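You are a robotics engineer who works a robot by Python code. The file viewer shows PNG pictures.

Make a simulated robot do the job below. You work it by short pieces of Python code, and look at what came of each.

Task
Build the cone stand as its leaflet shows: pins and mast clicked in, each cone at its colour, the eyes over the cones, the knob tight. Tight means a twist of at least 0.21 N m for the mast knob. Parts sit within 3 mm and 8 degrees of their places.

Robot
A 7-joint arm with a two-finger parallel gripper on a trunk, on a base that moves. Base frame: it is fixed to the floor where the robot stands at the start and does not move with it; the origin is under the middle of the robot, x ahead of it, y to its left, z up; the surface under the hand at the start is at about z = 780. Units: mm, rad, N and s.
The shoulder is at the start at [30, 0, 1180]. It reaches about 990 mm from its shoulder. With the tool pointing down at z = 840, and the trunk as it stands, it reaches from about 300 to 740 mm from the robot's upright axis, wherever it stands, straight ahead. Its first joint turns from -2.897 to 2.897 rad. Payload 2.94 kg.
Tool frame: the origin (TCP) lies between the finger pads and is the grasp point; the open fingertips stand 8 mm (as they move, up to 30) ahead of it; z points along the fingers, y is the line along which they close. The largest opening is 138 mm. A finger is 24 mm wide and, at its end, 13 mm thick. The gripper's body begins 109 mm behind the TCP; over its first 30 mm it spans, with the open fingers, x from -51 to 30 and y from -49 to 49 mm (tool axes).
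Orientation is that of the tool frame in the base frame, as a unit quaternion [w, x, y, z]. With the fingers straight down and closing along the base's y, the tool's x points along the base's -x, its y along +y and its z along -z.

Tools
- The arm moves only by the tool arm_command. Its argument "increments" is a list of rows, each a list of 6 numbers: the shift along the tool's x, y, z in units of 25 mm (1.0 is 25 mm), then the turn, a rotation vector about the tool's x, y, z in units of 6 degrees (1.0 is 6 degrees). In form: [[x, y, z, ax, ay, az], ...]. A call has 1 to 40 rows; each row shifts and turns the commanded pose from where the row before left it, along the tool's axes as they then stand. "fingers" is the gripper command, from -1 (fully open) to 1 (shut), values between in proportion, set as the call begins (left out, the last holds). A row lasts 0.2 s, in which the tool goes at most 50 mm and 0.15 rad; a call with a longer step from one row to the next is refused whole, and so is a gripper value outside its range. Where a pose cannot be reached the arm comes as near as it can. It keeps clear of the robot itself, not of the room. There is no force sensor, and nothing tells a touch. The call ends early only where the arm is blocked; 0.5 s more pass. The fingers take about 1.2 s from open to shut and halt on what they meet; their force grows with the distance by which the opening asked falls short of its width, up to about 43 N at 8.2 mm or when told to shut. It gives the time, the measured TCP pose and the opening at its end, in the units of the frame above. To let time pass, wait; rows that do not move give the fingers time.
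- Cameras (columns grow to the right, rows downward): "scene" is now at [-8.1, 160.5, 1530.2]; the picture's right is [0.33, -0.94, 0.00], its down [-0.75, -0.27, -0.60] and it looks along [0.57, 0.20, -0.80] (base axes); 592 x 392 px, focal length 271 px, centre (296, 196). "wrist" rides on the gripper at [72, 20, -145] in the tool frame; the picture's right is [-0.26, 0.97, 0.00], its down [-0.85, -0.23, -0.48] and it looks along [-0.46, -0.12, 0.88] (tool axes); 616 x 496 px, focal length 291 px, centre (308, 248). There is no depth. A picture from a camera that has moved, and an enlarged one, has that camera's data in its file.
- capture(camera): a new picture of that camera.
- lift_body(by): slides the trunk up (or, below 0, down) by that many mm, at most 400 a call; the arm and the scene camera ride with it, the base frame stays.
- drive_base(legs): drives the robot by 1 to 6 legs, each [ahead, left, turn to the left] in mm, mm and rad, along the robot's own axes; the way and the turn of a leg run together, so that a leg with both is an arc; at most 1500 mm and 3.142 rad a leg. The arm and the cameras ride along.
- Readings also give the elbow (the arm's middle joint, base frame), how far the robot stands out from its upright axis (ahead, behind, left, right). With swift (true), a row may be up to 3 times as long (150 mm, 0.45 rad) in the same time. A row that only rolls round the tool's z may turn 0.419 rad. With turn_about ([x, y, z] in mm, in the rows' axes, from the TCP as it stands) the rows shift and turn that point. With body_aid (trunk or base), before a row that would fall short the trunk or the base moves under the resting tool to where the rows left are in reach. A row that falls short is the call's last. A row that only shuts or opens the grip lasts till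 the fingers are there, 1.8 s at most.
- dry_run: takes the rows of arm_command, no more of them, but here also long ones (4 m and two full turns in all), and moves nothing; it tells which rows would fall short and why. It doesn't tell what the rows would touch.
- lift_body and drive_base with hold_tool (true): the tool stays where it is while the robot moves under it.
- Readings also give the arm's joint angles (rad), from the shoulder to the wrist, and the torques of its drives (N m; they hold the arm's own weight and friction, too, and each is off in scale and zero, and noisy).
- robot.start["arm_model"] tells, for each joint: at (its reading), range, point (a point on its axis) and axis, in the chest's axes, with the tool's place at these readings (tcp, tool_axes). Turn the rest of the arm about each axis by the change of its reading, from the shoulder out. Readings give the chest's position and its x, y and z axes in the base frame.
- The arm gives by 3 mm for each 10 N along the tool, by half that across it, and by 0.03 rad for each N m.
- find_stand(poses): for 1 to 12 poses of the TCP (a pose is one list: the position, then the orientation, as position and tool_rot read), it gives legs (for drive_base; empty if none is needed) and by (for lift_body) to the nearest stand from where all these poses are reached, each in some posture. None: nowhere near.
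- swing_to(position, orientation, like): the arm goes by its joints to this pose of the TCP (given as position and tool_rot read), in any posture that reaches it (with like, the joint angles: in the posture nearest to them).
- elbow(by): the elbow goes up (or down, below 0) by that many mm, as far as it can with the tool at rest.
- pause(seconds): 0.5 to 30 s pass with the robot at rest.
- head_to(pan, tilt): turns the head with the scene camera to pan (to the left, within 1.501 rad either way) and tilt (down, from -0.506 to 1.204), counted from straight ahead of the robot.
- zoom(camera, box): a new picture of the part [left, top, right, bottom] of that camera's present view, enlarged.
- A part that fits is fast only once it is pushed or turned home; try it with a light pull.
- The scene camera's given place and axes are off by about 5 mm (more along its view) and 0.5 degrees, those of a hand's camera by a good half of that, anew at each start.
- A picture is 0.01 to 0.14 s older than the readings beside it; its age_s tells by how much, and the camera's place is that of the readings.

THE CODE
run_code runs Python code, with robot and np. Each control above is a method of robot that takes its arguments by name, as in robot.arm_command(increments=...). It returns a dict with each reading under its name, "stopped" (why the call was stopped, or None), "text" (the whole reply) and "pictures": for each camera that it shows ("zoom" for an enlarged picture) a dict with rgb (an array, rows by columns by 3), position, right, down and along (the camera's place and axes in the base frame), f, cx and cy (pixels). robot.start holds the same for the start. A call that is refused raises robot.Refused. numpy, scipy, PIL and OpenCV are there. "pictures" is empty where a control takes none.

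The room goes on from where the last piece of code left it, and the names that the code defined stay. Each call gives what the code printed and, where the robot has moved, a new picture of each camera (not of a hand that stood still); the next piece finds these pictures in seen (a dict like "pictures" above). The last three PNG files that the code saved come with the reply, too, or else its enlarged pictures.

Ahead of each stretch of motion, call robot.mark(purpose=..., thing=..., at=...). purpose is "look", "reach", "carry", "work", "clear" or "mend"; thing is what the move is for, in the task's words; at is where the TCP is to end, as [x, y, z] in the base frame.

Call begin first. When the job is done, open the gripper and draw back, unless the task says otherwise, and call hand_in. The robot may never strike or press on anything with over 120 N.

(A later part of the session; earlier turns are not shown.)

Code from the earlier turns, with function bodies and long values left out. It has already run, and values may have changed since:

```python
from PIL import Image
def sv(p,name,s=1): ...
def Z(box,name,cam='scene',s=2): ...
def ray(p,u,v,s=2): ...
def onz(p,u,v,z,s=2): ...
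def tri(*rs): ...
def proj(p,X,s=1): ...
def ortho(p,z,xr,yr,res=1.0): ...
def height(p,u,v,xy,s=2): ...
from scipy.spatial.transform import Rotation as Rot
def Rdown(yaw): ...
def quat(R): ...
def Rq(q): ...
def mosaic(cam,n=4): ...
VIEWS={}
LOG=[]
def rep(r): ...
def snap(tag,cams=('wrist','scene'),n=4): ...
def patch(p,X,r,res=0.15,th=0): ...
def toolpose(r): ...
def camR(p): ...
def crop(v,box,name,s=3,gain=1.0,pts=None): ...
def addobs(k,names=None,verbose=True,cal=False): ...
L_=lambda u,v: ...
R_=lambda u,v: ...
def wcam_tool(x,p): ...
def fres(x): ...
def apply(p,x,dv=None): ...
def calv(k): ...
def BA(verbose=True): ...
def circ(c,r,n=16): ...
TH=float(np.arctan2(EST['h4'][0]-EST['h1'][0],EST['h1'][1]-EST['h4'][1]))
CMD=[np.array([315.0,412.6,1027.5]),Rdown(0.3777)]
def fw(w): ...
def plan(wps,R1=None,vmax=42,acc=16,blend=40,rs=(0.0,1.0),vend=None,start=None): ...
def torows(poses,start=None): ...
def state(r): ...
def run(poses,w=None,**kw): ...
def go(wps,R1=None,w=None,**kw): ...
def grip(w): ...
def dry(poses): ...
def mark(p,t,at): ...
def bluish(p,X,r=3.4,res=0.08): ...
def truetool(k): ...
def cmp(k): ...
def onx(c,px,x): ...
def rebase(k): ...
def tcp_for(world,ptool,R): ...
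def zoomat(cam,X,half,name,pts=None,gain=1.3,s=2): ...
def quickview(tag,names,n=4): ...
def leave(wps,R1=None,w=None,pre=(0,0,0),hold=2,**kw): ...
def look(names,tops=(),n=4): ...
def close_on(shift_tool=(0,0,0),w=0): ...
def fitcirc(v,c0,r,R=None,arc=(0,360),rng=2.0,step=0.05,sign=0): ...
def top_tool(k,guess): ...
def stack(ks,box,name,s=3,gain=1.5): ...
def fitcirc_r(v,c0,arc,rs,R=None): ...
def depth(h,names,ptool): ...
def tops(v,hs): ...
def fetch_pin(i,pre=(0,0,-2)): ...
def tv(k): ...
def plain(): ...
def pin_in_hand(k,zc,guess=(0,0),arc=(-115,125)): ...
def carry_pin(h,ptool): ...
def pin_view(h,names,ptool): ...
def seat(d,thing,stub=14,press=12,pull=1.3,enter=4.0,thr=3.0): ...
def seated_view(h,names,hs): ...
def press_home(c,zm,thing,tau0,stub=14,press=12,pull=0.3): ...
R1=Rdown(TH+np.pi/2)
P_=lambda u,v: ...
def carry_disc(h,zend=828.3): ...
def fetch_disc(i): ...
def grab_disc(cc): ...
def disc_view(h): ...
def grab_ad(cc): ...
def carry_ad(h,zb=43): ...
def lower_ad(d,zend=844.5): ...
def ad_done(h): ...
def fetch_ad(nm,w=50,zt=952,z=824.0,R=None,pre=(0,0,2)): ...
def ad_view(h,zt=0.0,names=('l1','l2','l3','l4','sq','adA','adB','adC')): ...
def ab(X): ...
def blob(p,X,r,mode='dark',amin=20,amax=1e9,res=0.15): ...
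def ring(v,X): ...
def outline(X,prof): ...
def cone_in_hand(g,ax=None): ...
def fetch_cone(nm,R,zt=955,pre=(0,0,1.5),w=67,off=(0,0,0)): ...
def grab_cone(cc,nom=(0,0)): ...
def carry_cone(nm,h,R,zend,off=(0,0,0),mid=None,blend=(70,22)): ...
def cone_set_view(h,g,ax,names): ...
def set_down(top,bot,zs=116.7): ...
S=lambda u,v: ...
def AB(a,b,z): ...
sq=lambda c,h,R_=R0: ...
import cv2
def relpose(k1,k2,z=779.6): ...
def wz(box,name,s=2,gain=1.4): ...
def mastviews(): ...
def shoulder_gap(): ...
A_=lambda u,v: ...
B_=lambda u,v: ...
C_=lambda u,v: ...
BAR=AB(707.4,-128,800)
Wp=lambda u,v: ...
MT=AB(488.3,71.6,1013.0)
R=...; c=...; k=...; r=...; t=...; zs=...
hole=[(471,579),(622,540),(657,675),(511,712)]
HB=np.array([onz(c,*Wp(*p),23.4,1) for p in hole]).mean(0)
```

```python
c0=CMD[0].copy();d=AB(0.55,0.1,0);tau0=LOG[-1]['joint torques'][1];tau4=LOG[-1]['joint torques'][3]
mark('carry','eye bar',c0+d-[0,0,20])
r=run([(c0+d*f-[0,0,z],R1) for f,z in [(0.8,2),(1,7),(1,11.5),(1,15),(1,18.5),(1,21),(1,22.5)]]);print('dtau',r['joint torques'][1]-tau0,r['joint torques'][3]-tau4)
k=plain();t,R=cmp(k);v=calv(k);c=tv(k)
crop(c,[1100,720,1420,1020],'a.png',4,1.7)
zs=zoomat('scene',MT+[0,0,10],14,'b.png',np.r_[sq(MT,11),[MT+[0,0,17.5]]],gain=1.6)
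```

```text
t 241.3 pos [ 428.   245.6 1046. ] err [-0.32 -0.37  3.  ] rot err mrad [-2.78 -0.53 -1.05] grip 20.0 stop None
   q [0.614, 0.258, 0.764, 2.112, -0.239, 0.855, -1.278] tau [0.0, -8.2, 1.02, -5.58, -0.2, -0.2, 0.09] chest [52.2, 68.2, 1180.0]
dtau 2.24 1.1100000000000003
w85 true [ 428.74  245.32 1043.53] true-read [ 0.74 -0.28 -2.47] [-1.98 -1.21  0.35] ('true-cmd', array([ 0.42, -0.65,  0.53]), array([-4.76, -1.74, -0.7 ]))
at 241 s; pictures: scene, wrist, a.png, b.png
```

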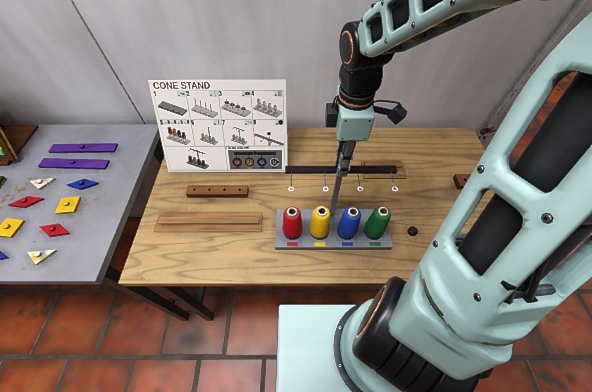

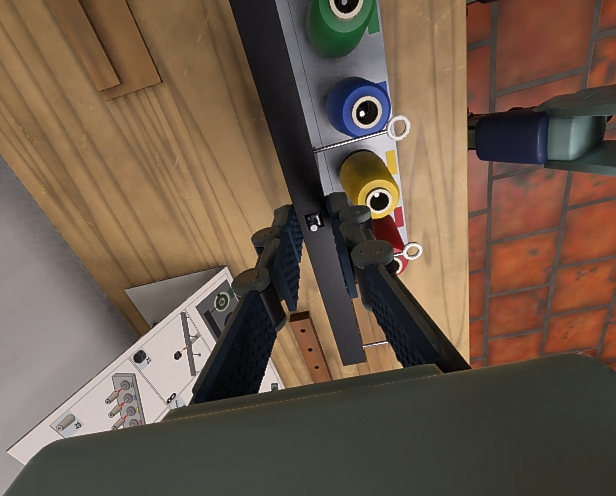

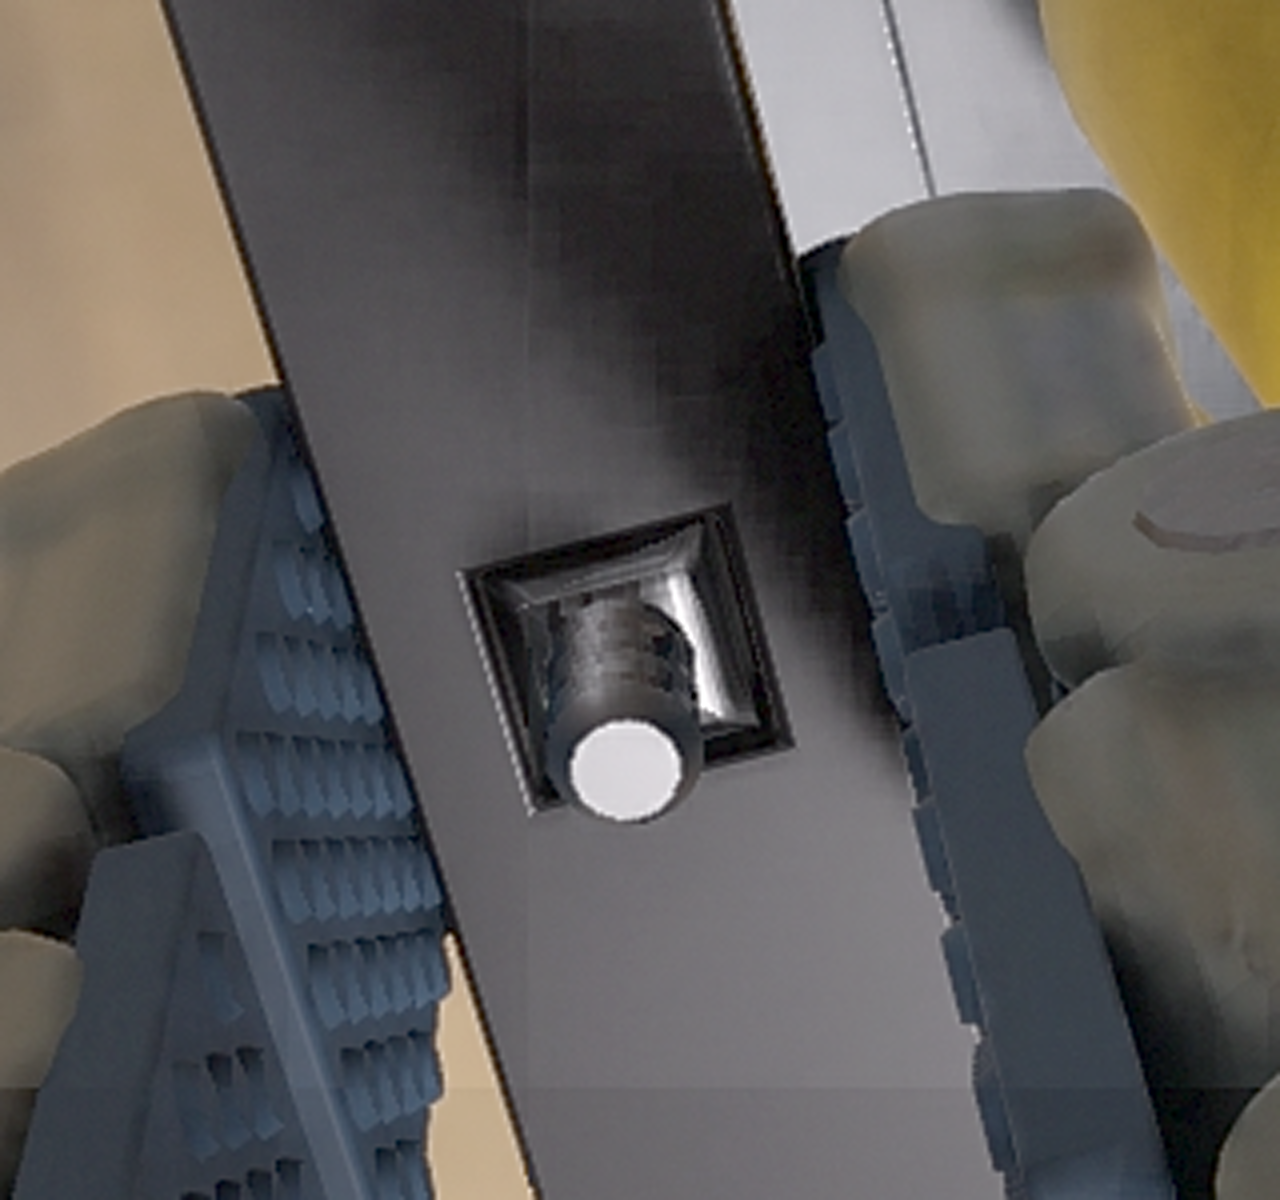

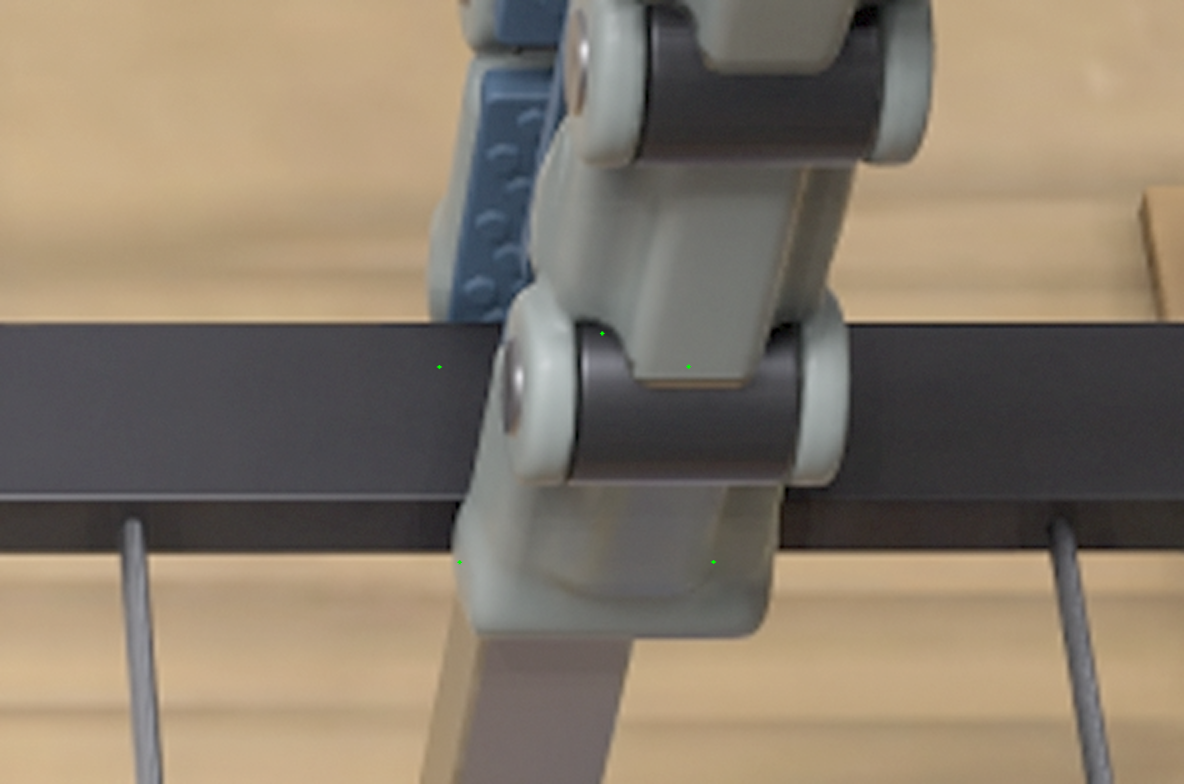

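```python
print('stud',onz(c,1100+626/4,720+770/4,13.4,1),'bar bottom near',ab(onz(zs,300,551,1013)))
KN=AB(433,-172,790)
zk=zoomat('scene',KN,8,'a.png',gain=1.9)
zl=Z([236,112,292,150],'b.png')
best=[]
for k in VIEWS:
    v=calv(k);H,W=v['rgb'].shape[:2];q=proj(v,KN)
    if (KN-v['position'])@v['along']>0 and 60<q[0]<W-60 and 60<q[1]<min(H-60,1400): best.append((int(np.linalg.norm(KN-v['position'])),k,q.astype(int).tolist(),np.round(ab(v['position'])).tolist()))
for b in sorted(best)[:30]: print(b)
```

```text
stud [-0.51 -0.21 13.4 ] bar bottom near [ 478.56   96.36 1013.  ]
(241, 'w28', [604, 1023], [359.0, -32.0, 972.0])
(241, 'w29', [603, 1023], [360.0, -32.0, 973.0])
(241, 'w30', [604, 1023], [360.0, -32.0, 973.0])
(241, 'w31', [605, 1022], [360.0, -32.0, 973.0])
(241, 'w34', [604, 1023], [360.0, -32.0, 973.0])
(243, 'w32', [609, 1018], [360.0, -32.0, 975.0])
(244, 'w27', [616, 1002], [362.0, -33.0, 978.0])
(252, 'w33', [641, 997], [358.0, -32.0, 987.0])
(269, 'w62', [2001, 1182], [538.0, -345.0, 968.0])
(277, 'w65', [1265, 1108], [398.0, -327.0, 1018.0])
(292, 'w8', [735, 886], [357.0, -32.0, 1035.0])
(292, 'w9', [735, 889], [358.0, -32.0, 1035.0])
(294, 'w22', [229, 1117], [358.0, 48.0, 972.0])
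(294, 'w24', [229, 1117], [359.0, 48.0, 972.0])
(294, 'w26', [229, 1118], [359.0, 48.0, 972.0])
(296, 'w23', [236, 1111], [359.0, 48.0, 974.0])
(297, 'w21', [243, 1107], [359.0, 48.0, 976.0])
(301, 'w25', [268, 1089], [358.0, 48.0, 982.0])
(304, 'w7', [755, 863], [359.0, -31.0, 1049.0])
(305, 'w5', [764, 858], [358.0, -33.0, 1051.0])
(307, 'w63', [1081, 98], [414.0, -118.0, 1092.0])
(309, 'w6', [764, 862], [357.0, -31.0, 1055.0])
(318, 'w4', [781, 851], [356.0, -31.0, 1066.0])
(336, 'w20', [425, 964], [360.0, 48.0, 1034.0])
(337, 'w15', [427, 962], [359.0, 48.0, 1035.0])
(338, 'w16', [432, 962], [360.0, 48.0, 1037.0])
(338, 'w17', [434, 961], [360.0, 48.0, 1038.0])
(338, 'w18', [434, 960], [360.0, 48.0, 1038.0])
(338, 'w19', [432, 961], [360.0, 48.0, 1037.0])
(339, 'w14', [436, 958], [359.0, 47.0, 1038.0])
at 241 s; pictures: a.png, b.png
```

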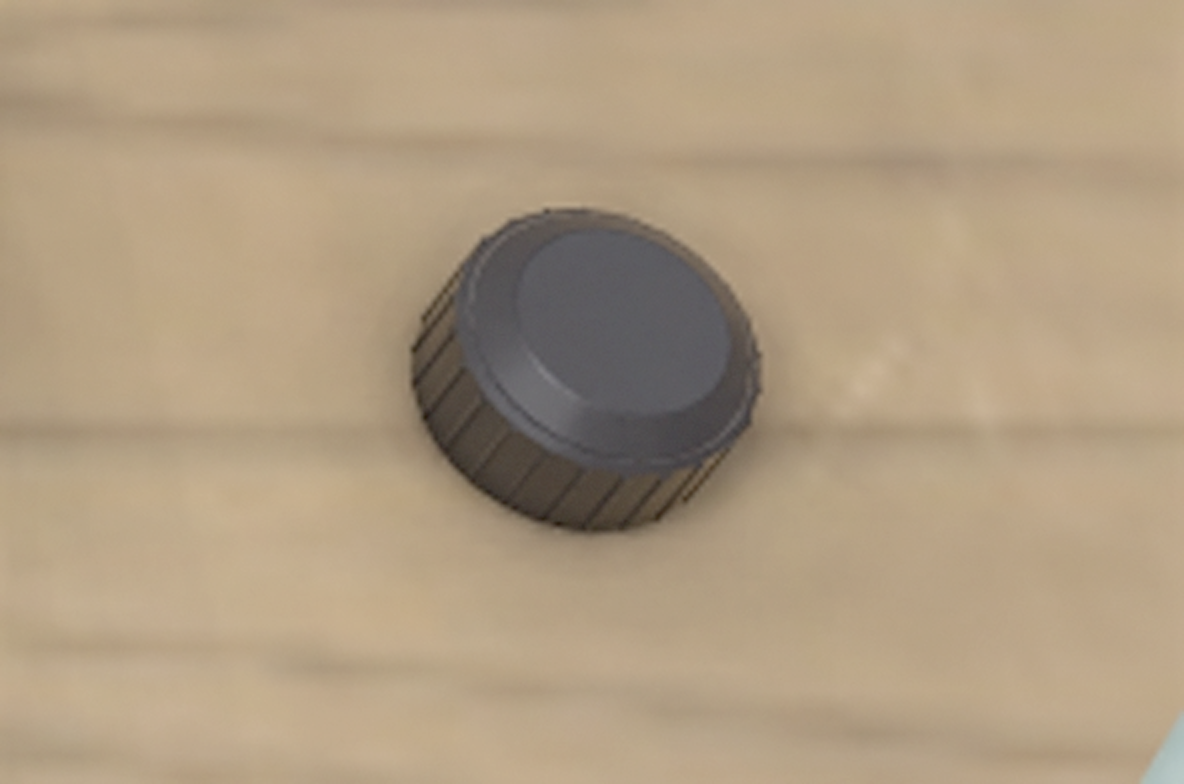

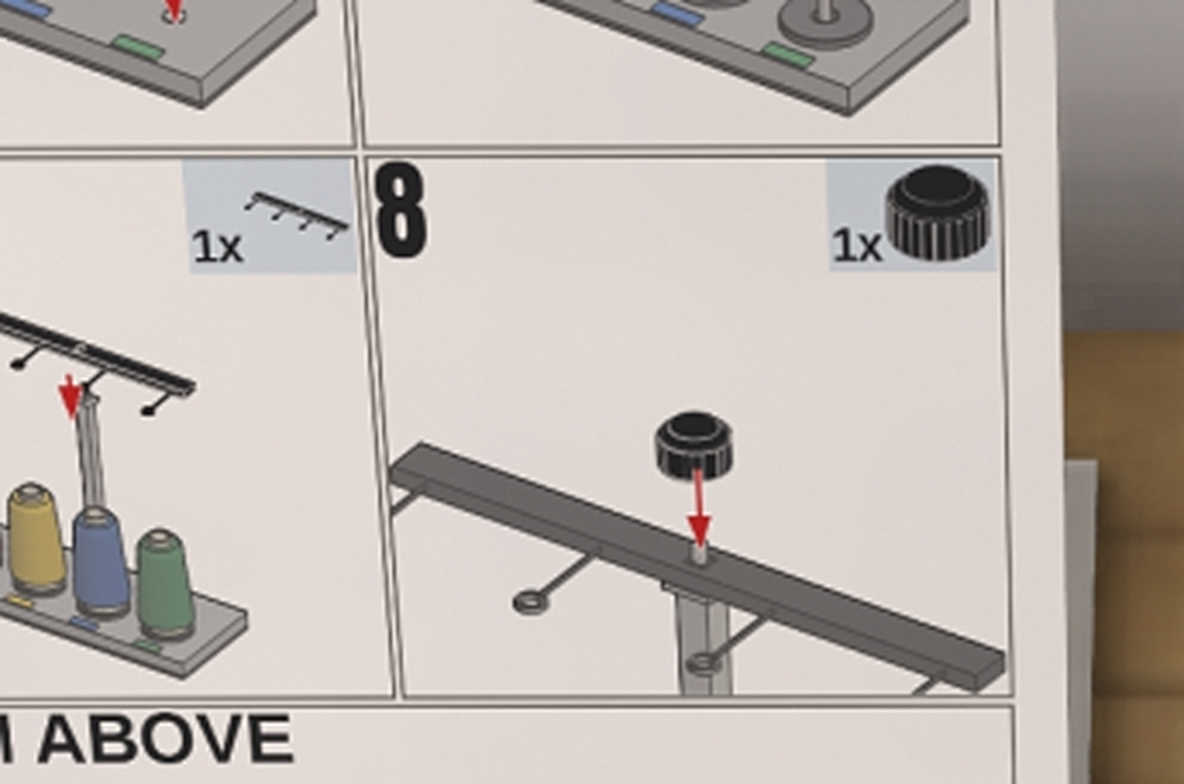

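```python
ims=[];ORG={}
for k in ['w29','w65','w63','w62']:
    v=calv(k);q=proj(v,KN).astype(int);x0,y0=q[0]-110,max(0,q[1]-110);ORG[k]=(x0,y0)
    ims.append(cv2.resize(np.uint8(255*(v['rgb'][y0:y0+220,x0:x0+220]/255.)**(1/1.9)),None,fx=3,fy=3,interpolation=cv2.INTER_CUBIC))
Image.fromarray(np.concatenate([np.concatenate(ims[:2],1),np.concatenate(ims[2:],1)],0)).save('a.png');print(ORG)
```

```text
{'w29': (np.int64(493), np.int64(913)), 'w65': (np.int64(1155), np.int64(998)), 'w63': (np.int64(971), 0), 'w62': (np.int64(1891), np.int64(1072))}
at 241 s; pictures: a.png
```

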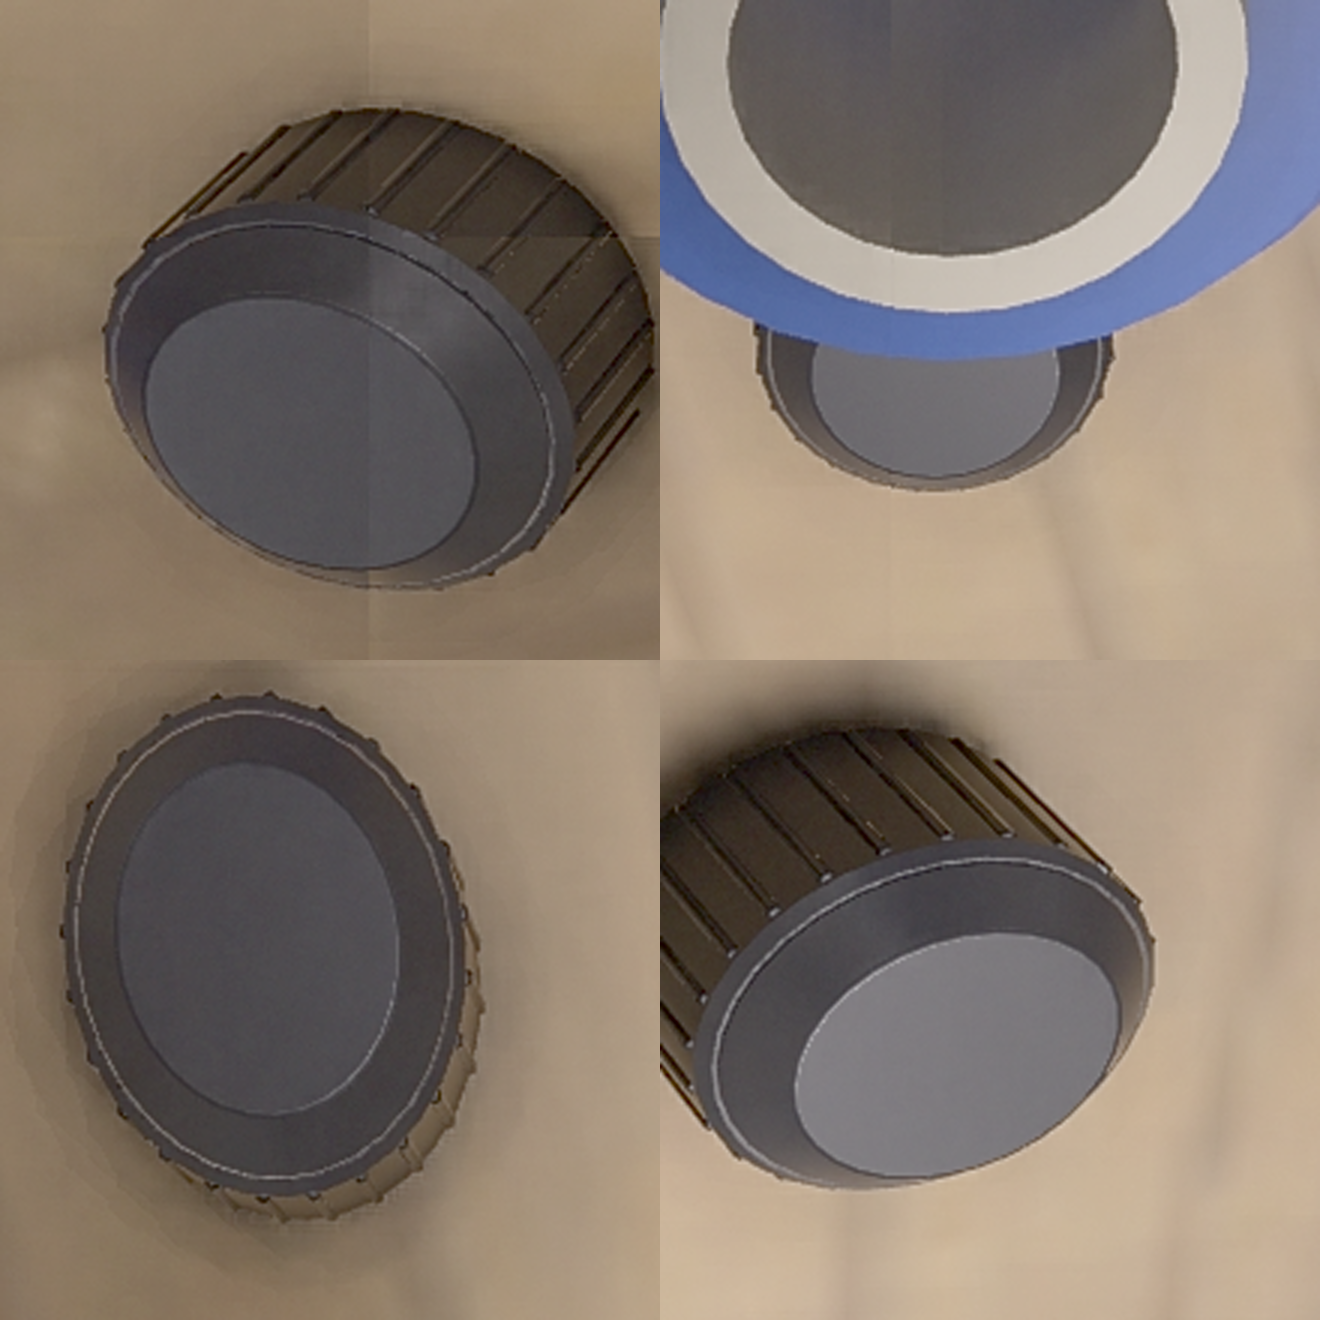

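```python
def rk(k,u,v): return ray(calv(k),ORG[k][0]+u/3,ORG[k][1]+v/3,1)
X,e=tri(rk('w29',312,434),rk('w63',258,938-660),rk('w62',957-660,1055-660),ray(zk,622,322));print('top',ab(X),e);KT=X
X2,e=tri(rk('w29',340,396),rk('w63',266,945-660),rk('w62',924-660,1014-660),ray(zk,609,342));print('rim',ab(X2),e)
v=calv('w63');o=ORG['w63']
for z,(p,q) in ((X[2],((118,278),(399,278))),(X2[2],((66,285),(466,285)))):
    print(np.linalg.norm(onz(v,o[0]+p[0]/3,o[1]+p[1]/3,z,1)-onz(v,o[0]+q[0]/3,o[1]+q[1]/3,z,1)))
v=calv('w29');ims=[]
for k in ['w29','w63','w62']:
    v=calv(k);x0,y0=ORG[k]
    crop(v,[x0,y0,x0+220,y0+220],'t.png',2.5,1.9,proj(v,np.r_[circ(KT,10.5,24),circ(np.r_[KT[:2],X2[2]],15,24),circ(np.r_[KT[:2],779.6],15,24)]));ims.append(np.array(Image.open('t.png')))
Image.fromarray(np.concatenate(ims,1)).save('a.png')
print(LOG[-1]['text'])
```

```text
top [ 437.32 -173.1   795.25] [0.33, 0.21, 0.9, 0.59]
rim [ 437.18 -173.24  791.29] [0.46, 0.27, 0.95, 0.57]
19.157435399213735
27.654502936979164
clock: 241.3
position: [428.0, 245.6, 1046.0]
tool_rot: [0.001, 0.827, -0.563, 0.001]
grip_width: 20.0
joint angles: [0.614, 0.258, 0.764, 2.112, -0.239, 0.855, -1.278]
joint torques: [0.0, -8.2, 1.02, -5.58, -0.2, -0.2, 0.09]
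elbow: [196.8, 76.3, 1523.4]
joints allow a turn about the tool's z of: [4.538, -2.443]
trunk travel left (down, up): [-400.0, 54.0]
robot x, y, heading: [54.4, 69.3, 0.375]
stands out: [463.0, 283.0, 283.0, 283.0]
chest position: [52.2, 68.2, 1180.0]
chest axes: [[0.9295, 0.3689, 0.0005], [-0.3689, 0.9295, 0.0], [-0.0004, -0.0002, 1.0]]
head pan, tilt: [-0.002, 0.981]
at 241 s; pictures: t.png, a.png
```

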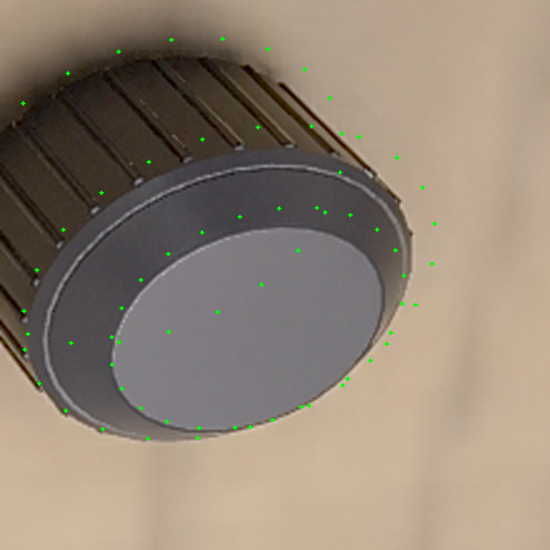

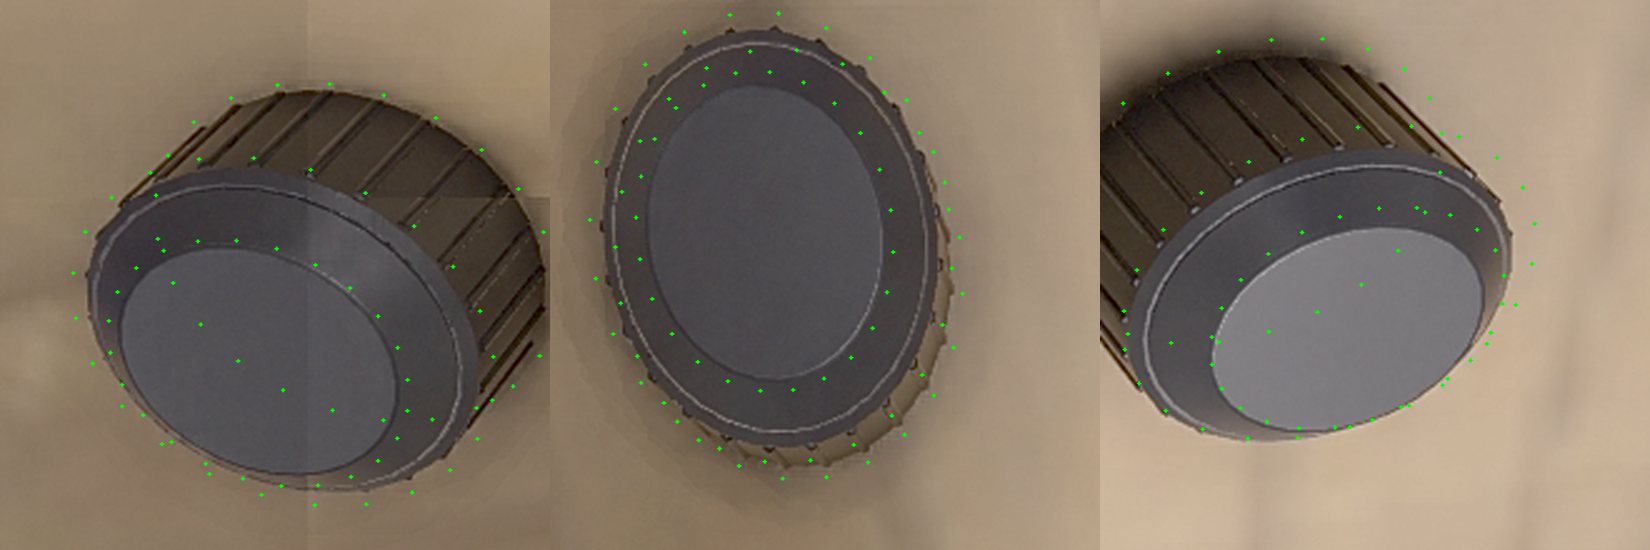

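```python
KN=AB(437.3,-173.1,779.6)
tgt=np.r_[KN[:2],813.0]+AB(0.3,0.6,0)
mark('reach','mast knob',tgt)
c0=CMD[0].copy();s0_=c0+[0,0,2.0]
wps=[np.r_[c0[:2],1080],AB(441,-158,1080),np.r_[tgt[:2],900],tgt]
ps=[(s0_,R1)]*2+plan(wps,R1,blend=[16,45,30],vend=10,start=(s0_,R1))
for p,_ in ps: print(np.round(ab(p)),end=' ')
dry(ps)
r=run(ps,w=44)
k=plain();t,R=cmp(k);v=calv(k);c=tv(k)
crop(c,[1000,650,1560,1100],'a.png',2.2,1.9,proj(v,np.r_[circ(KN+[0,0,16],9.6,24),circ(KN+[0,0,12],14,24)]))
zs=zoomat('scene',MT+[0,0,8],14,'b.png',np.r_[sq(MT,11),[MT+[0,0,17.5]]],gain=1.6)
zc=zoomat('scene',AB(450,70,930),62,'c.png')
```

```text
[ 489.   71. 1045.] [ 489.   71. 1045.] [ 489.   71. 1054.] [ 488.   66. 1077.] [ 480.   28. 1080.] [ 471.  -12. 1080.] [ 463.  -51. 1080.] [ 455.  -90. 1080.] [ 447. -129. 1078.] [ 441. -158. 1053.] [ 440. -163. 1014.] [ 439. -167.  973.] [ 438. -170.  933.] [ 438. -172.  893.] [ 438. -172.  859.] [ 438. -172.  834.] [ 438. -172.  819.] [ 438. -172.  813.] 18 every row is in reach
t 245.3 pos [470.3   0.5 813.3] err [-0.07  0.06  0.3 ] rot err mrad [-2.78 -0.53 -1.05] grip 44.5 stop None
   q [0.775, 0.787, 0.222, 2.114, -0.571, 0.297, -1.635] tau [0.18, -17.95, 1.32, -2.68, -0.12, -0.17, 0.05] chest [52.6, 68.4, 1180.1]
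w86 true [470.51  -1.16 811.75] true-read [ 0.21 -1.66 -1.55] [-0.45  0.48  1.53] ('true-cmd', array([ 0.13, -1.61, -1.25]), array([-3.23, -0.05,  0.49]))
at 245 s; pictures: scene, wrist, a.png, b.png, c.png
```

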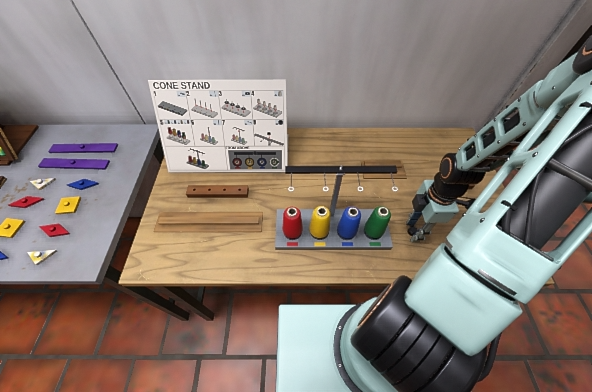

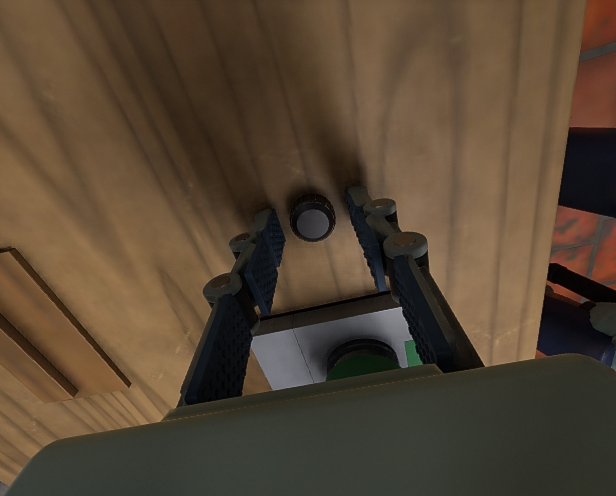

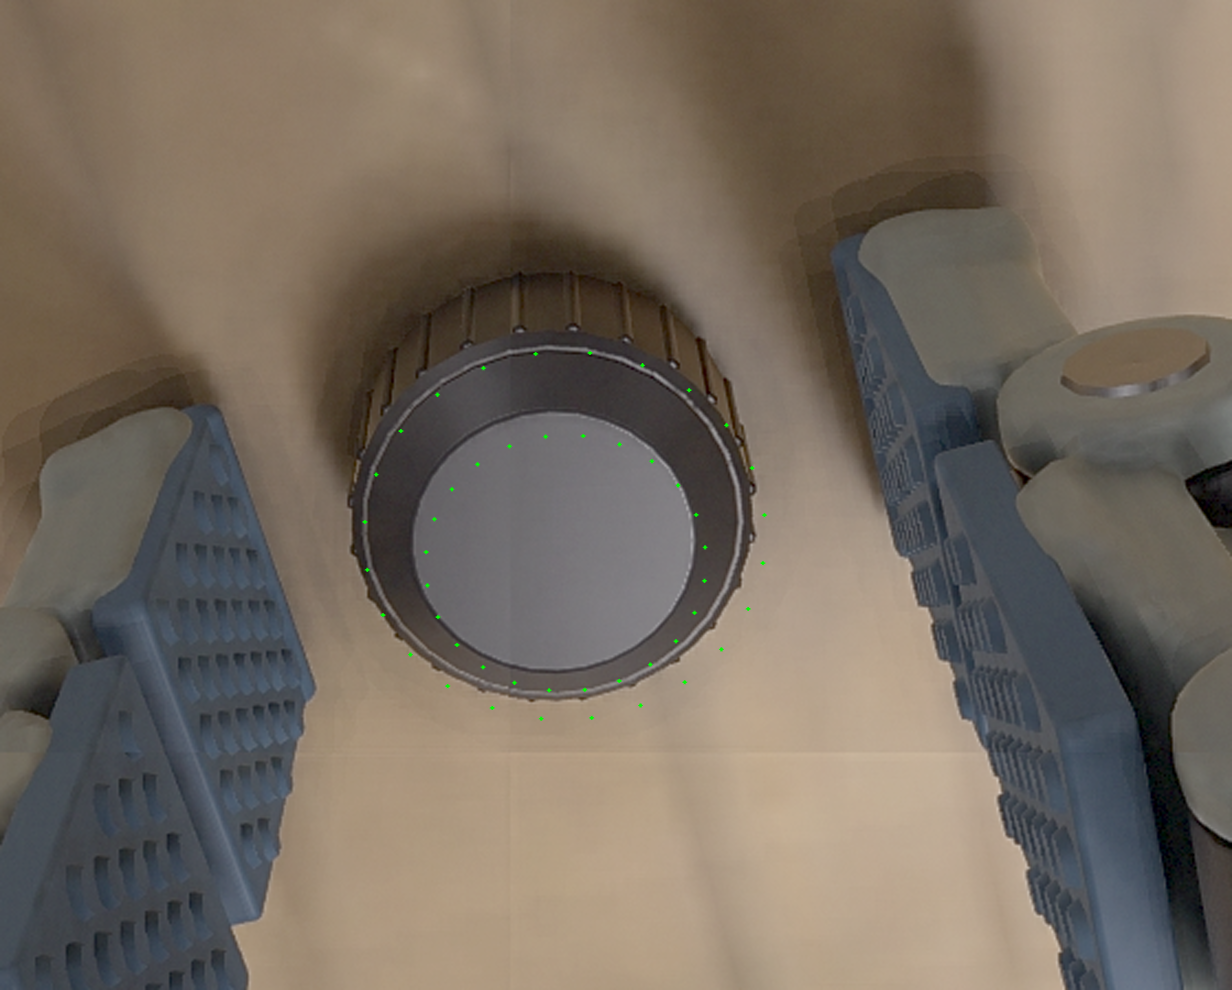

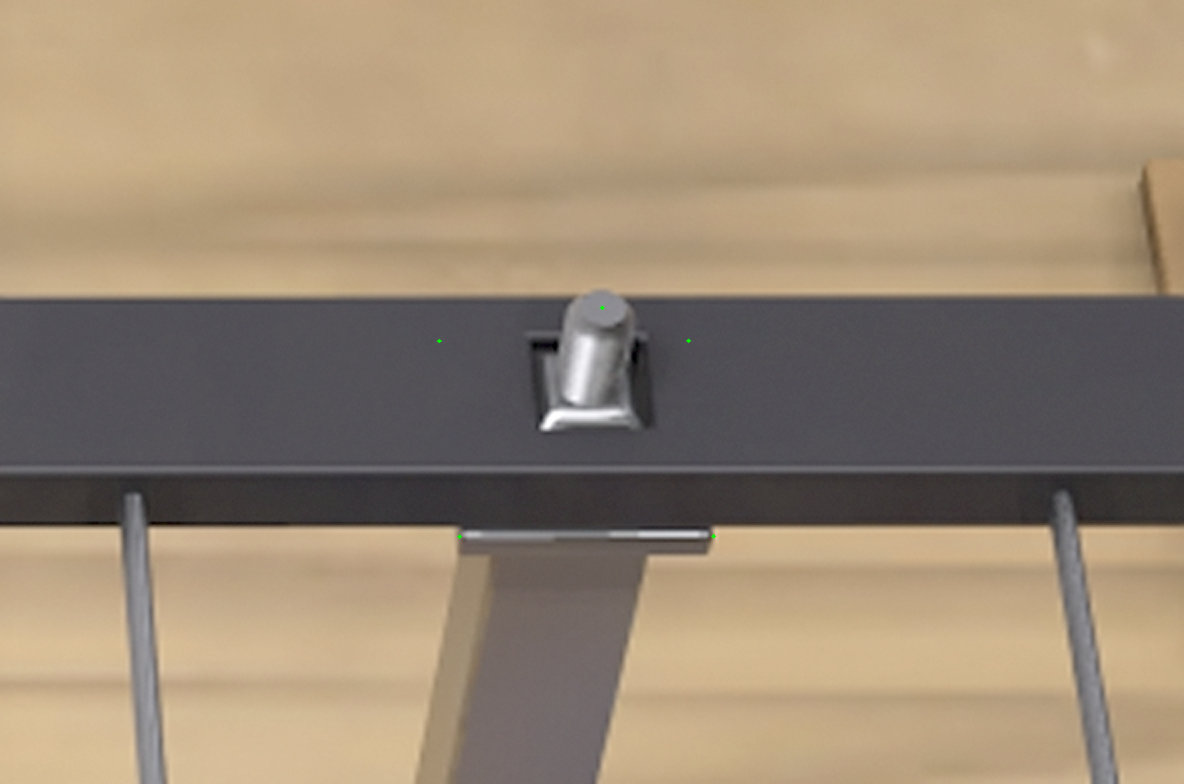

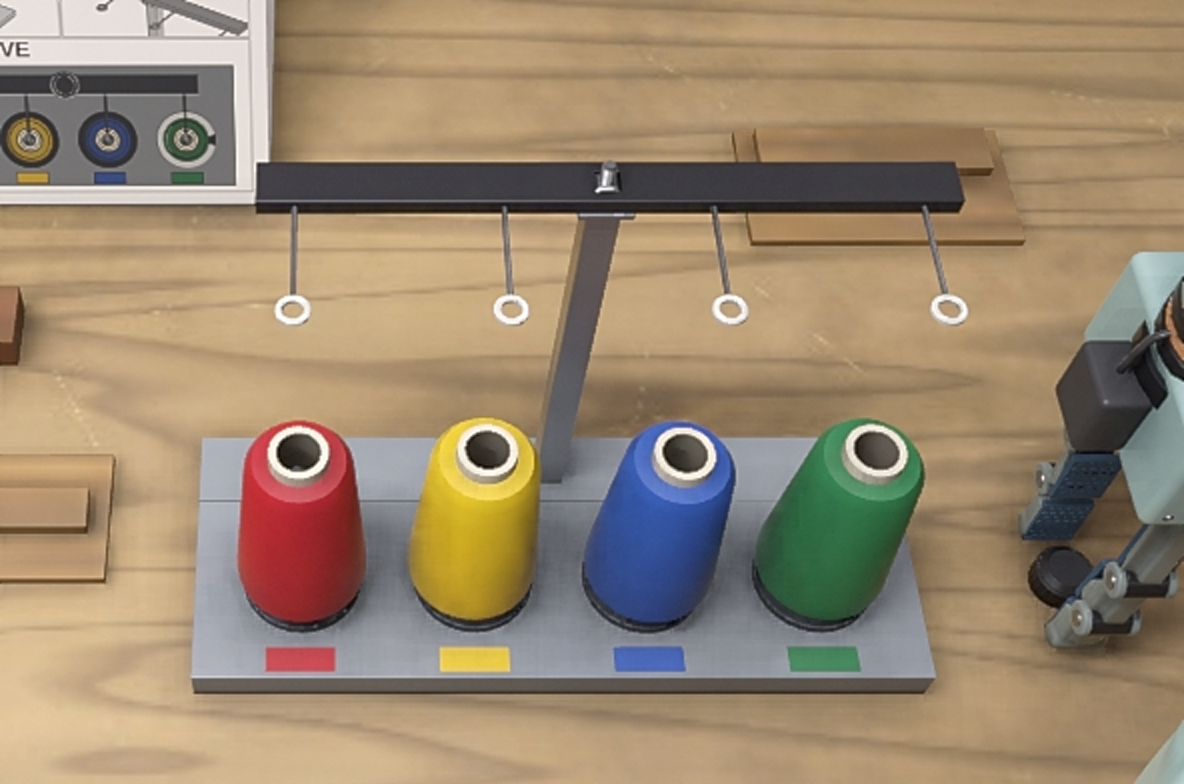

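```python
def knob_in_hand(c,zt,g=(0,0)):
    out=[]
    for z in zt:
        cc,sc=fitcirc(c,[g[0],g[1],z],9.6,rng=2.5);c2,s2=fitcirc(c,[cc[0],cc[1],z+4],14.0,arc=(110,250),rng=1.5);out.append(cc)
        print(z,cc,round(float(sc),2),c2,round(float(s2),2))
    return out
knob_in_hand(c,(15,16,17,18,19))
zk=zoomat('scene',KN+[0,0,10],10,'b.png',gain=1.9)
tips=np.array([t+R@np.array([x,y,29.3]) for x in (-12,12) for y in (-22.2,22.2)]);print(proj(zk,tips,2),proj(zk,KN+[0,0,16],2))
```

```text
15 [ 1.34 -0.38 15.  ] 7.9 [ 1.28 -0.57 19.  ] 9.62
16 [ 0.92 -0.48 16.  ] 8.11 [ 0.76 -0.64 20.  ] 9.65
17 [ 0.45 -0.59 17.  ] 8.15 [ 0.22 -0.75 21.  ] 9.68
18 [-0.01 -0.69 18.  ] 8.04 [-0.3  -0.85 22.  ] 9.62
19 [-0.43 -0.8  19.  ] 7.73 [-0.84 -0.96 23.  ] 9.56
[[400.55 208.37]
 [508.43 629.54]
 [649.57 207.82]
 [765.06 629.05]] [617.98 350.8 ]
at 245 s; pictures: b.png
```

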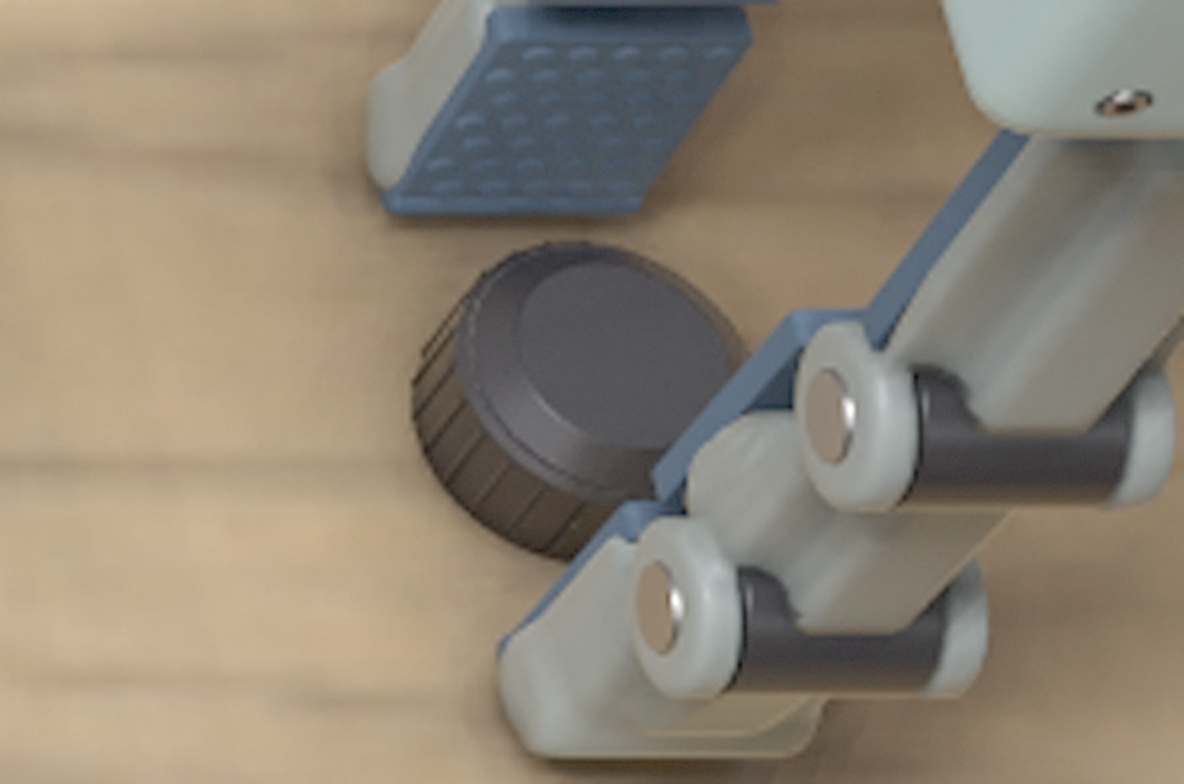

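```python
r=close_on((0.55,-0.4,0.5),0)
k=plain();c=tv(k);KC=knob_in_hand(c,(16.2,))[0]
R2=Rdown(TH+np.pi)
if 24<r['grip_width']<31:
    tgt=np.r_[(MT-R2@KC)[:2],1067.5]+AB(0.5,0.4,0)
    mark('carry','mast knob',tgt-[0,0,6])
    c0=CMD[0].copy()
    ps=plan([c0+[0,0,90],AB(441,-158,1084),np.r_[tgt[:2],1084],tgt],R2,blend=[30,45,14],vend=7,rs=(0.25,0.97))
    for p,Q in ps: print(np.round(ab(p)),round(float(np.degrees(Rot.from_matrix(R1.T@Q).as_rotvec()[2]))),end=' ')
    dry(ps)
```

```text
t 246.9 pos [470.2   0.5 813.5] err [-0.75  0.42  1.  ] rot err mrad [-2.78 -0.53 -1.05] grip 27.8 stop None
   q [0.775, 0.787, 0.222, 2.114, -0.571, 0.297, -1.635] tau [0.64, -17.2, 1.28, -2.88, -0.06, -0.14, 0.0] chest [52.6, 68.4, 1180.1]
16.2 [ 0.71  0.2  16.2 ] 8.65 [ 0.55  0.03 20.2 ] 9.61
[ 438. -173.  820.] 0 [ 438. -173.  839.] 0 [ 438. -173.  870.] 0 [ 438. -172.  902.] 0 [ 439. -170.  933.] 0 [ 439. -168.  965.] -7 [ 440. -165.  996.] -14 [ 440. -163. 1028.] -22 [ 441. -157. 1059.] -30 [ 446. -136. 1080.] -38 [ 452. -106. 1084.] -46 [ 458.  -75. 1084.] -54 [ 464.  -44. 1084.] -62 [ 471.  -13. 1084.] -69 [ 477.   16. 1084.] -77 [ 481.   40. 1084.] -83 [ 485.   58. 1084.] -87 [ 488.   70. 1079.] -90 [ 488.   72. 1071.] -90 [ 488.   72. 1068.] -90 20 every row is in reach
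at 247 s; pictures: scene, wrist, 1802_zoom.png, 1803_zoom.png, 1804_zoom.png
```

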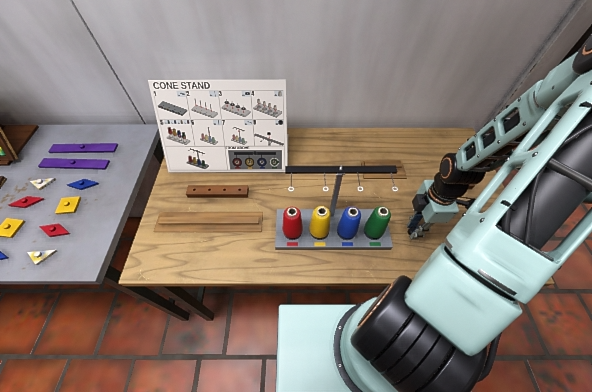

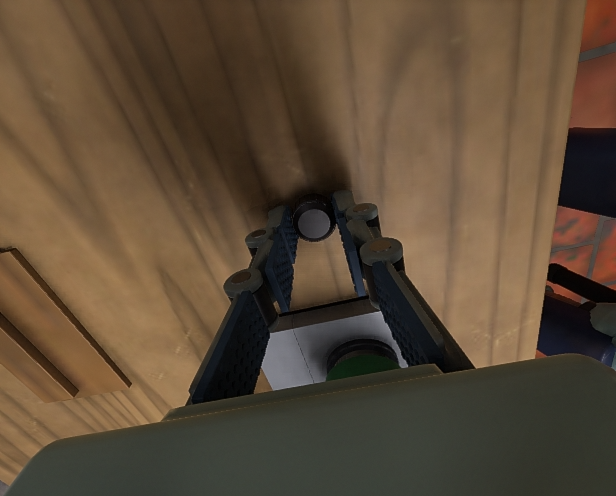

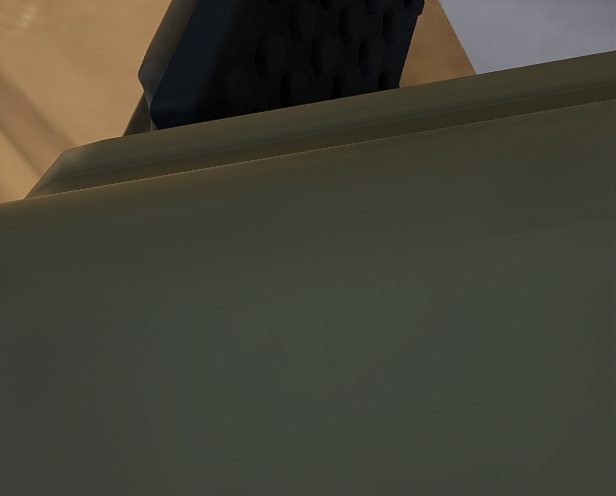

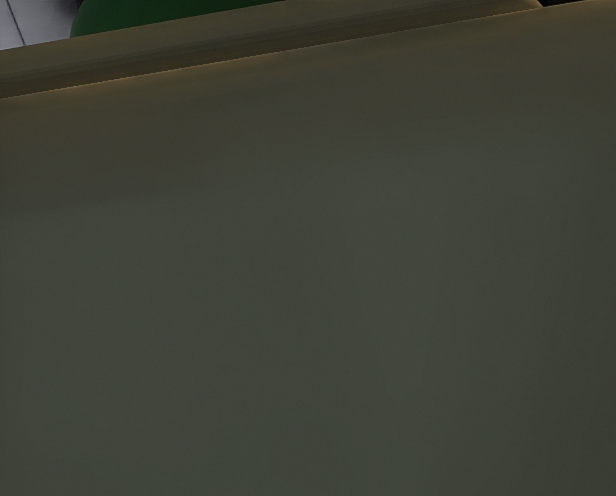

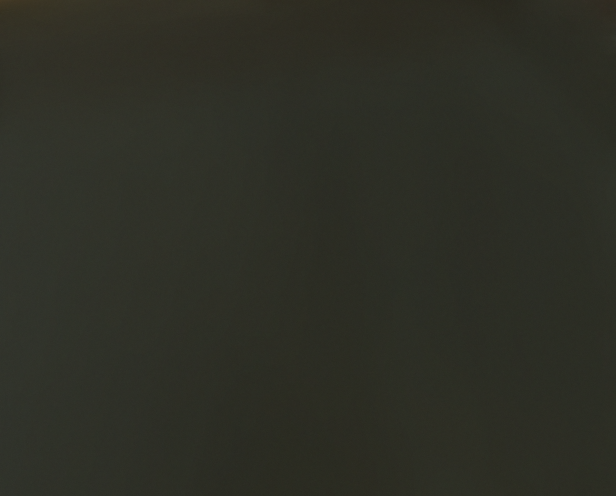

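```python
r=run(ps)
k=plain();t,R=cmp(k);v=calv(k);c=tv(k);KC=knob_in_hand(c,(16.2,))[0]
eyes=[MT+AB(-58,y,4) for y in (120,40,-40,-120)]
barc=[MT+AB(x,y,8) for x in (-10,10) for y in (-135,135)]
crop(v,[200,400,2300,1500],'a.png',0.7,1.7,proj(v,np.array(eyes+barc)))
zs=zoomat('scene',MT+[0,0,15],14,'b.png',np.r_[sq(MT,11),[MT+[0,0,17.5]]],gain=1.7)
print(ab(t+R@KC)-ab(MT))
```

```text
t 251.5 pos [ 427.2  247.  1066.4] err [-0.17  0.44 -1.1 ] rot err mrad [ 5.05 -5.14 -2.42] grip 27.8 stop None
   q [0.867, 0.281, 1.059, 2.091, -0.305, 0.927, -2.777] tau [0.96, -9.18, 2.38, -6.76, 0.01, -0.22, 0.0] chest [52.5, 68.3, 1179.9]
w88 true [ 427.21  247.89 1066.4 ] true-read [ 0.01  0.89 -0.  ] [-1.91 -1.24  1.13] ('true-cmd', array([-0.16,  1.32, -1.1 ]), array([ 3.14, -6.39, -1.28]))
16.2 [ 0.61  0.09 16.2 ] 6.2 [ 0.53  0.   20.2 ] 11.95
[ 0.85  1.81 37.2 ]
at 251 s; pictures: scene, wrist, a.png, b.png
```

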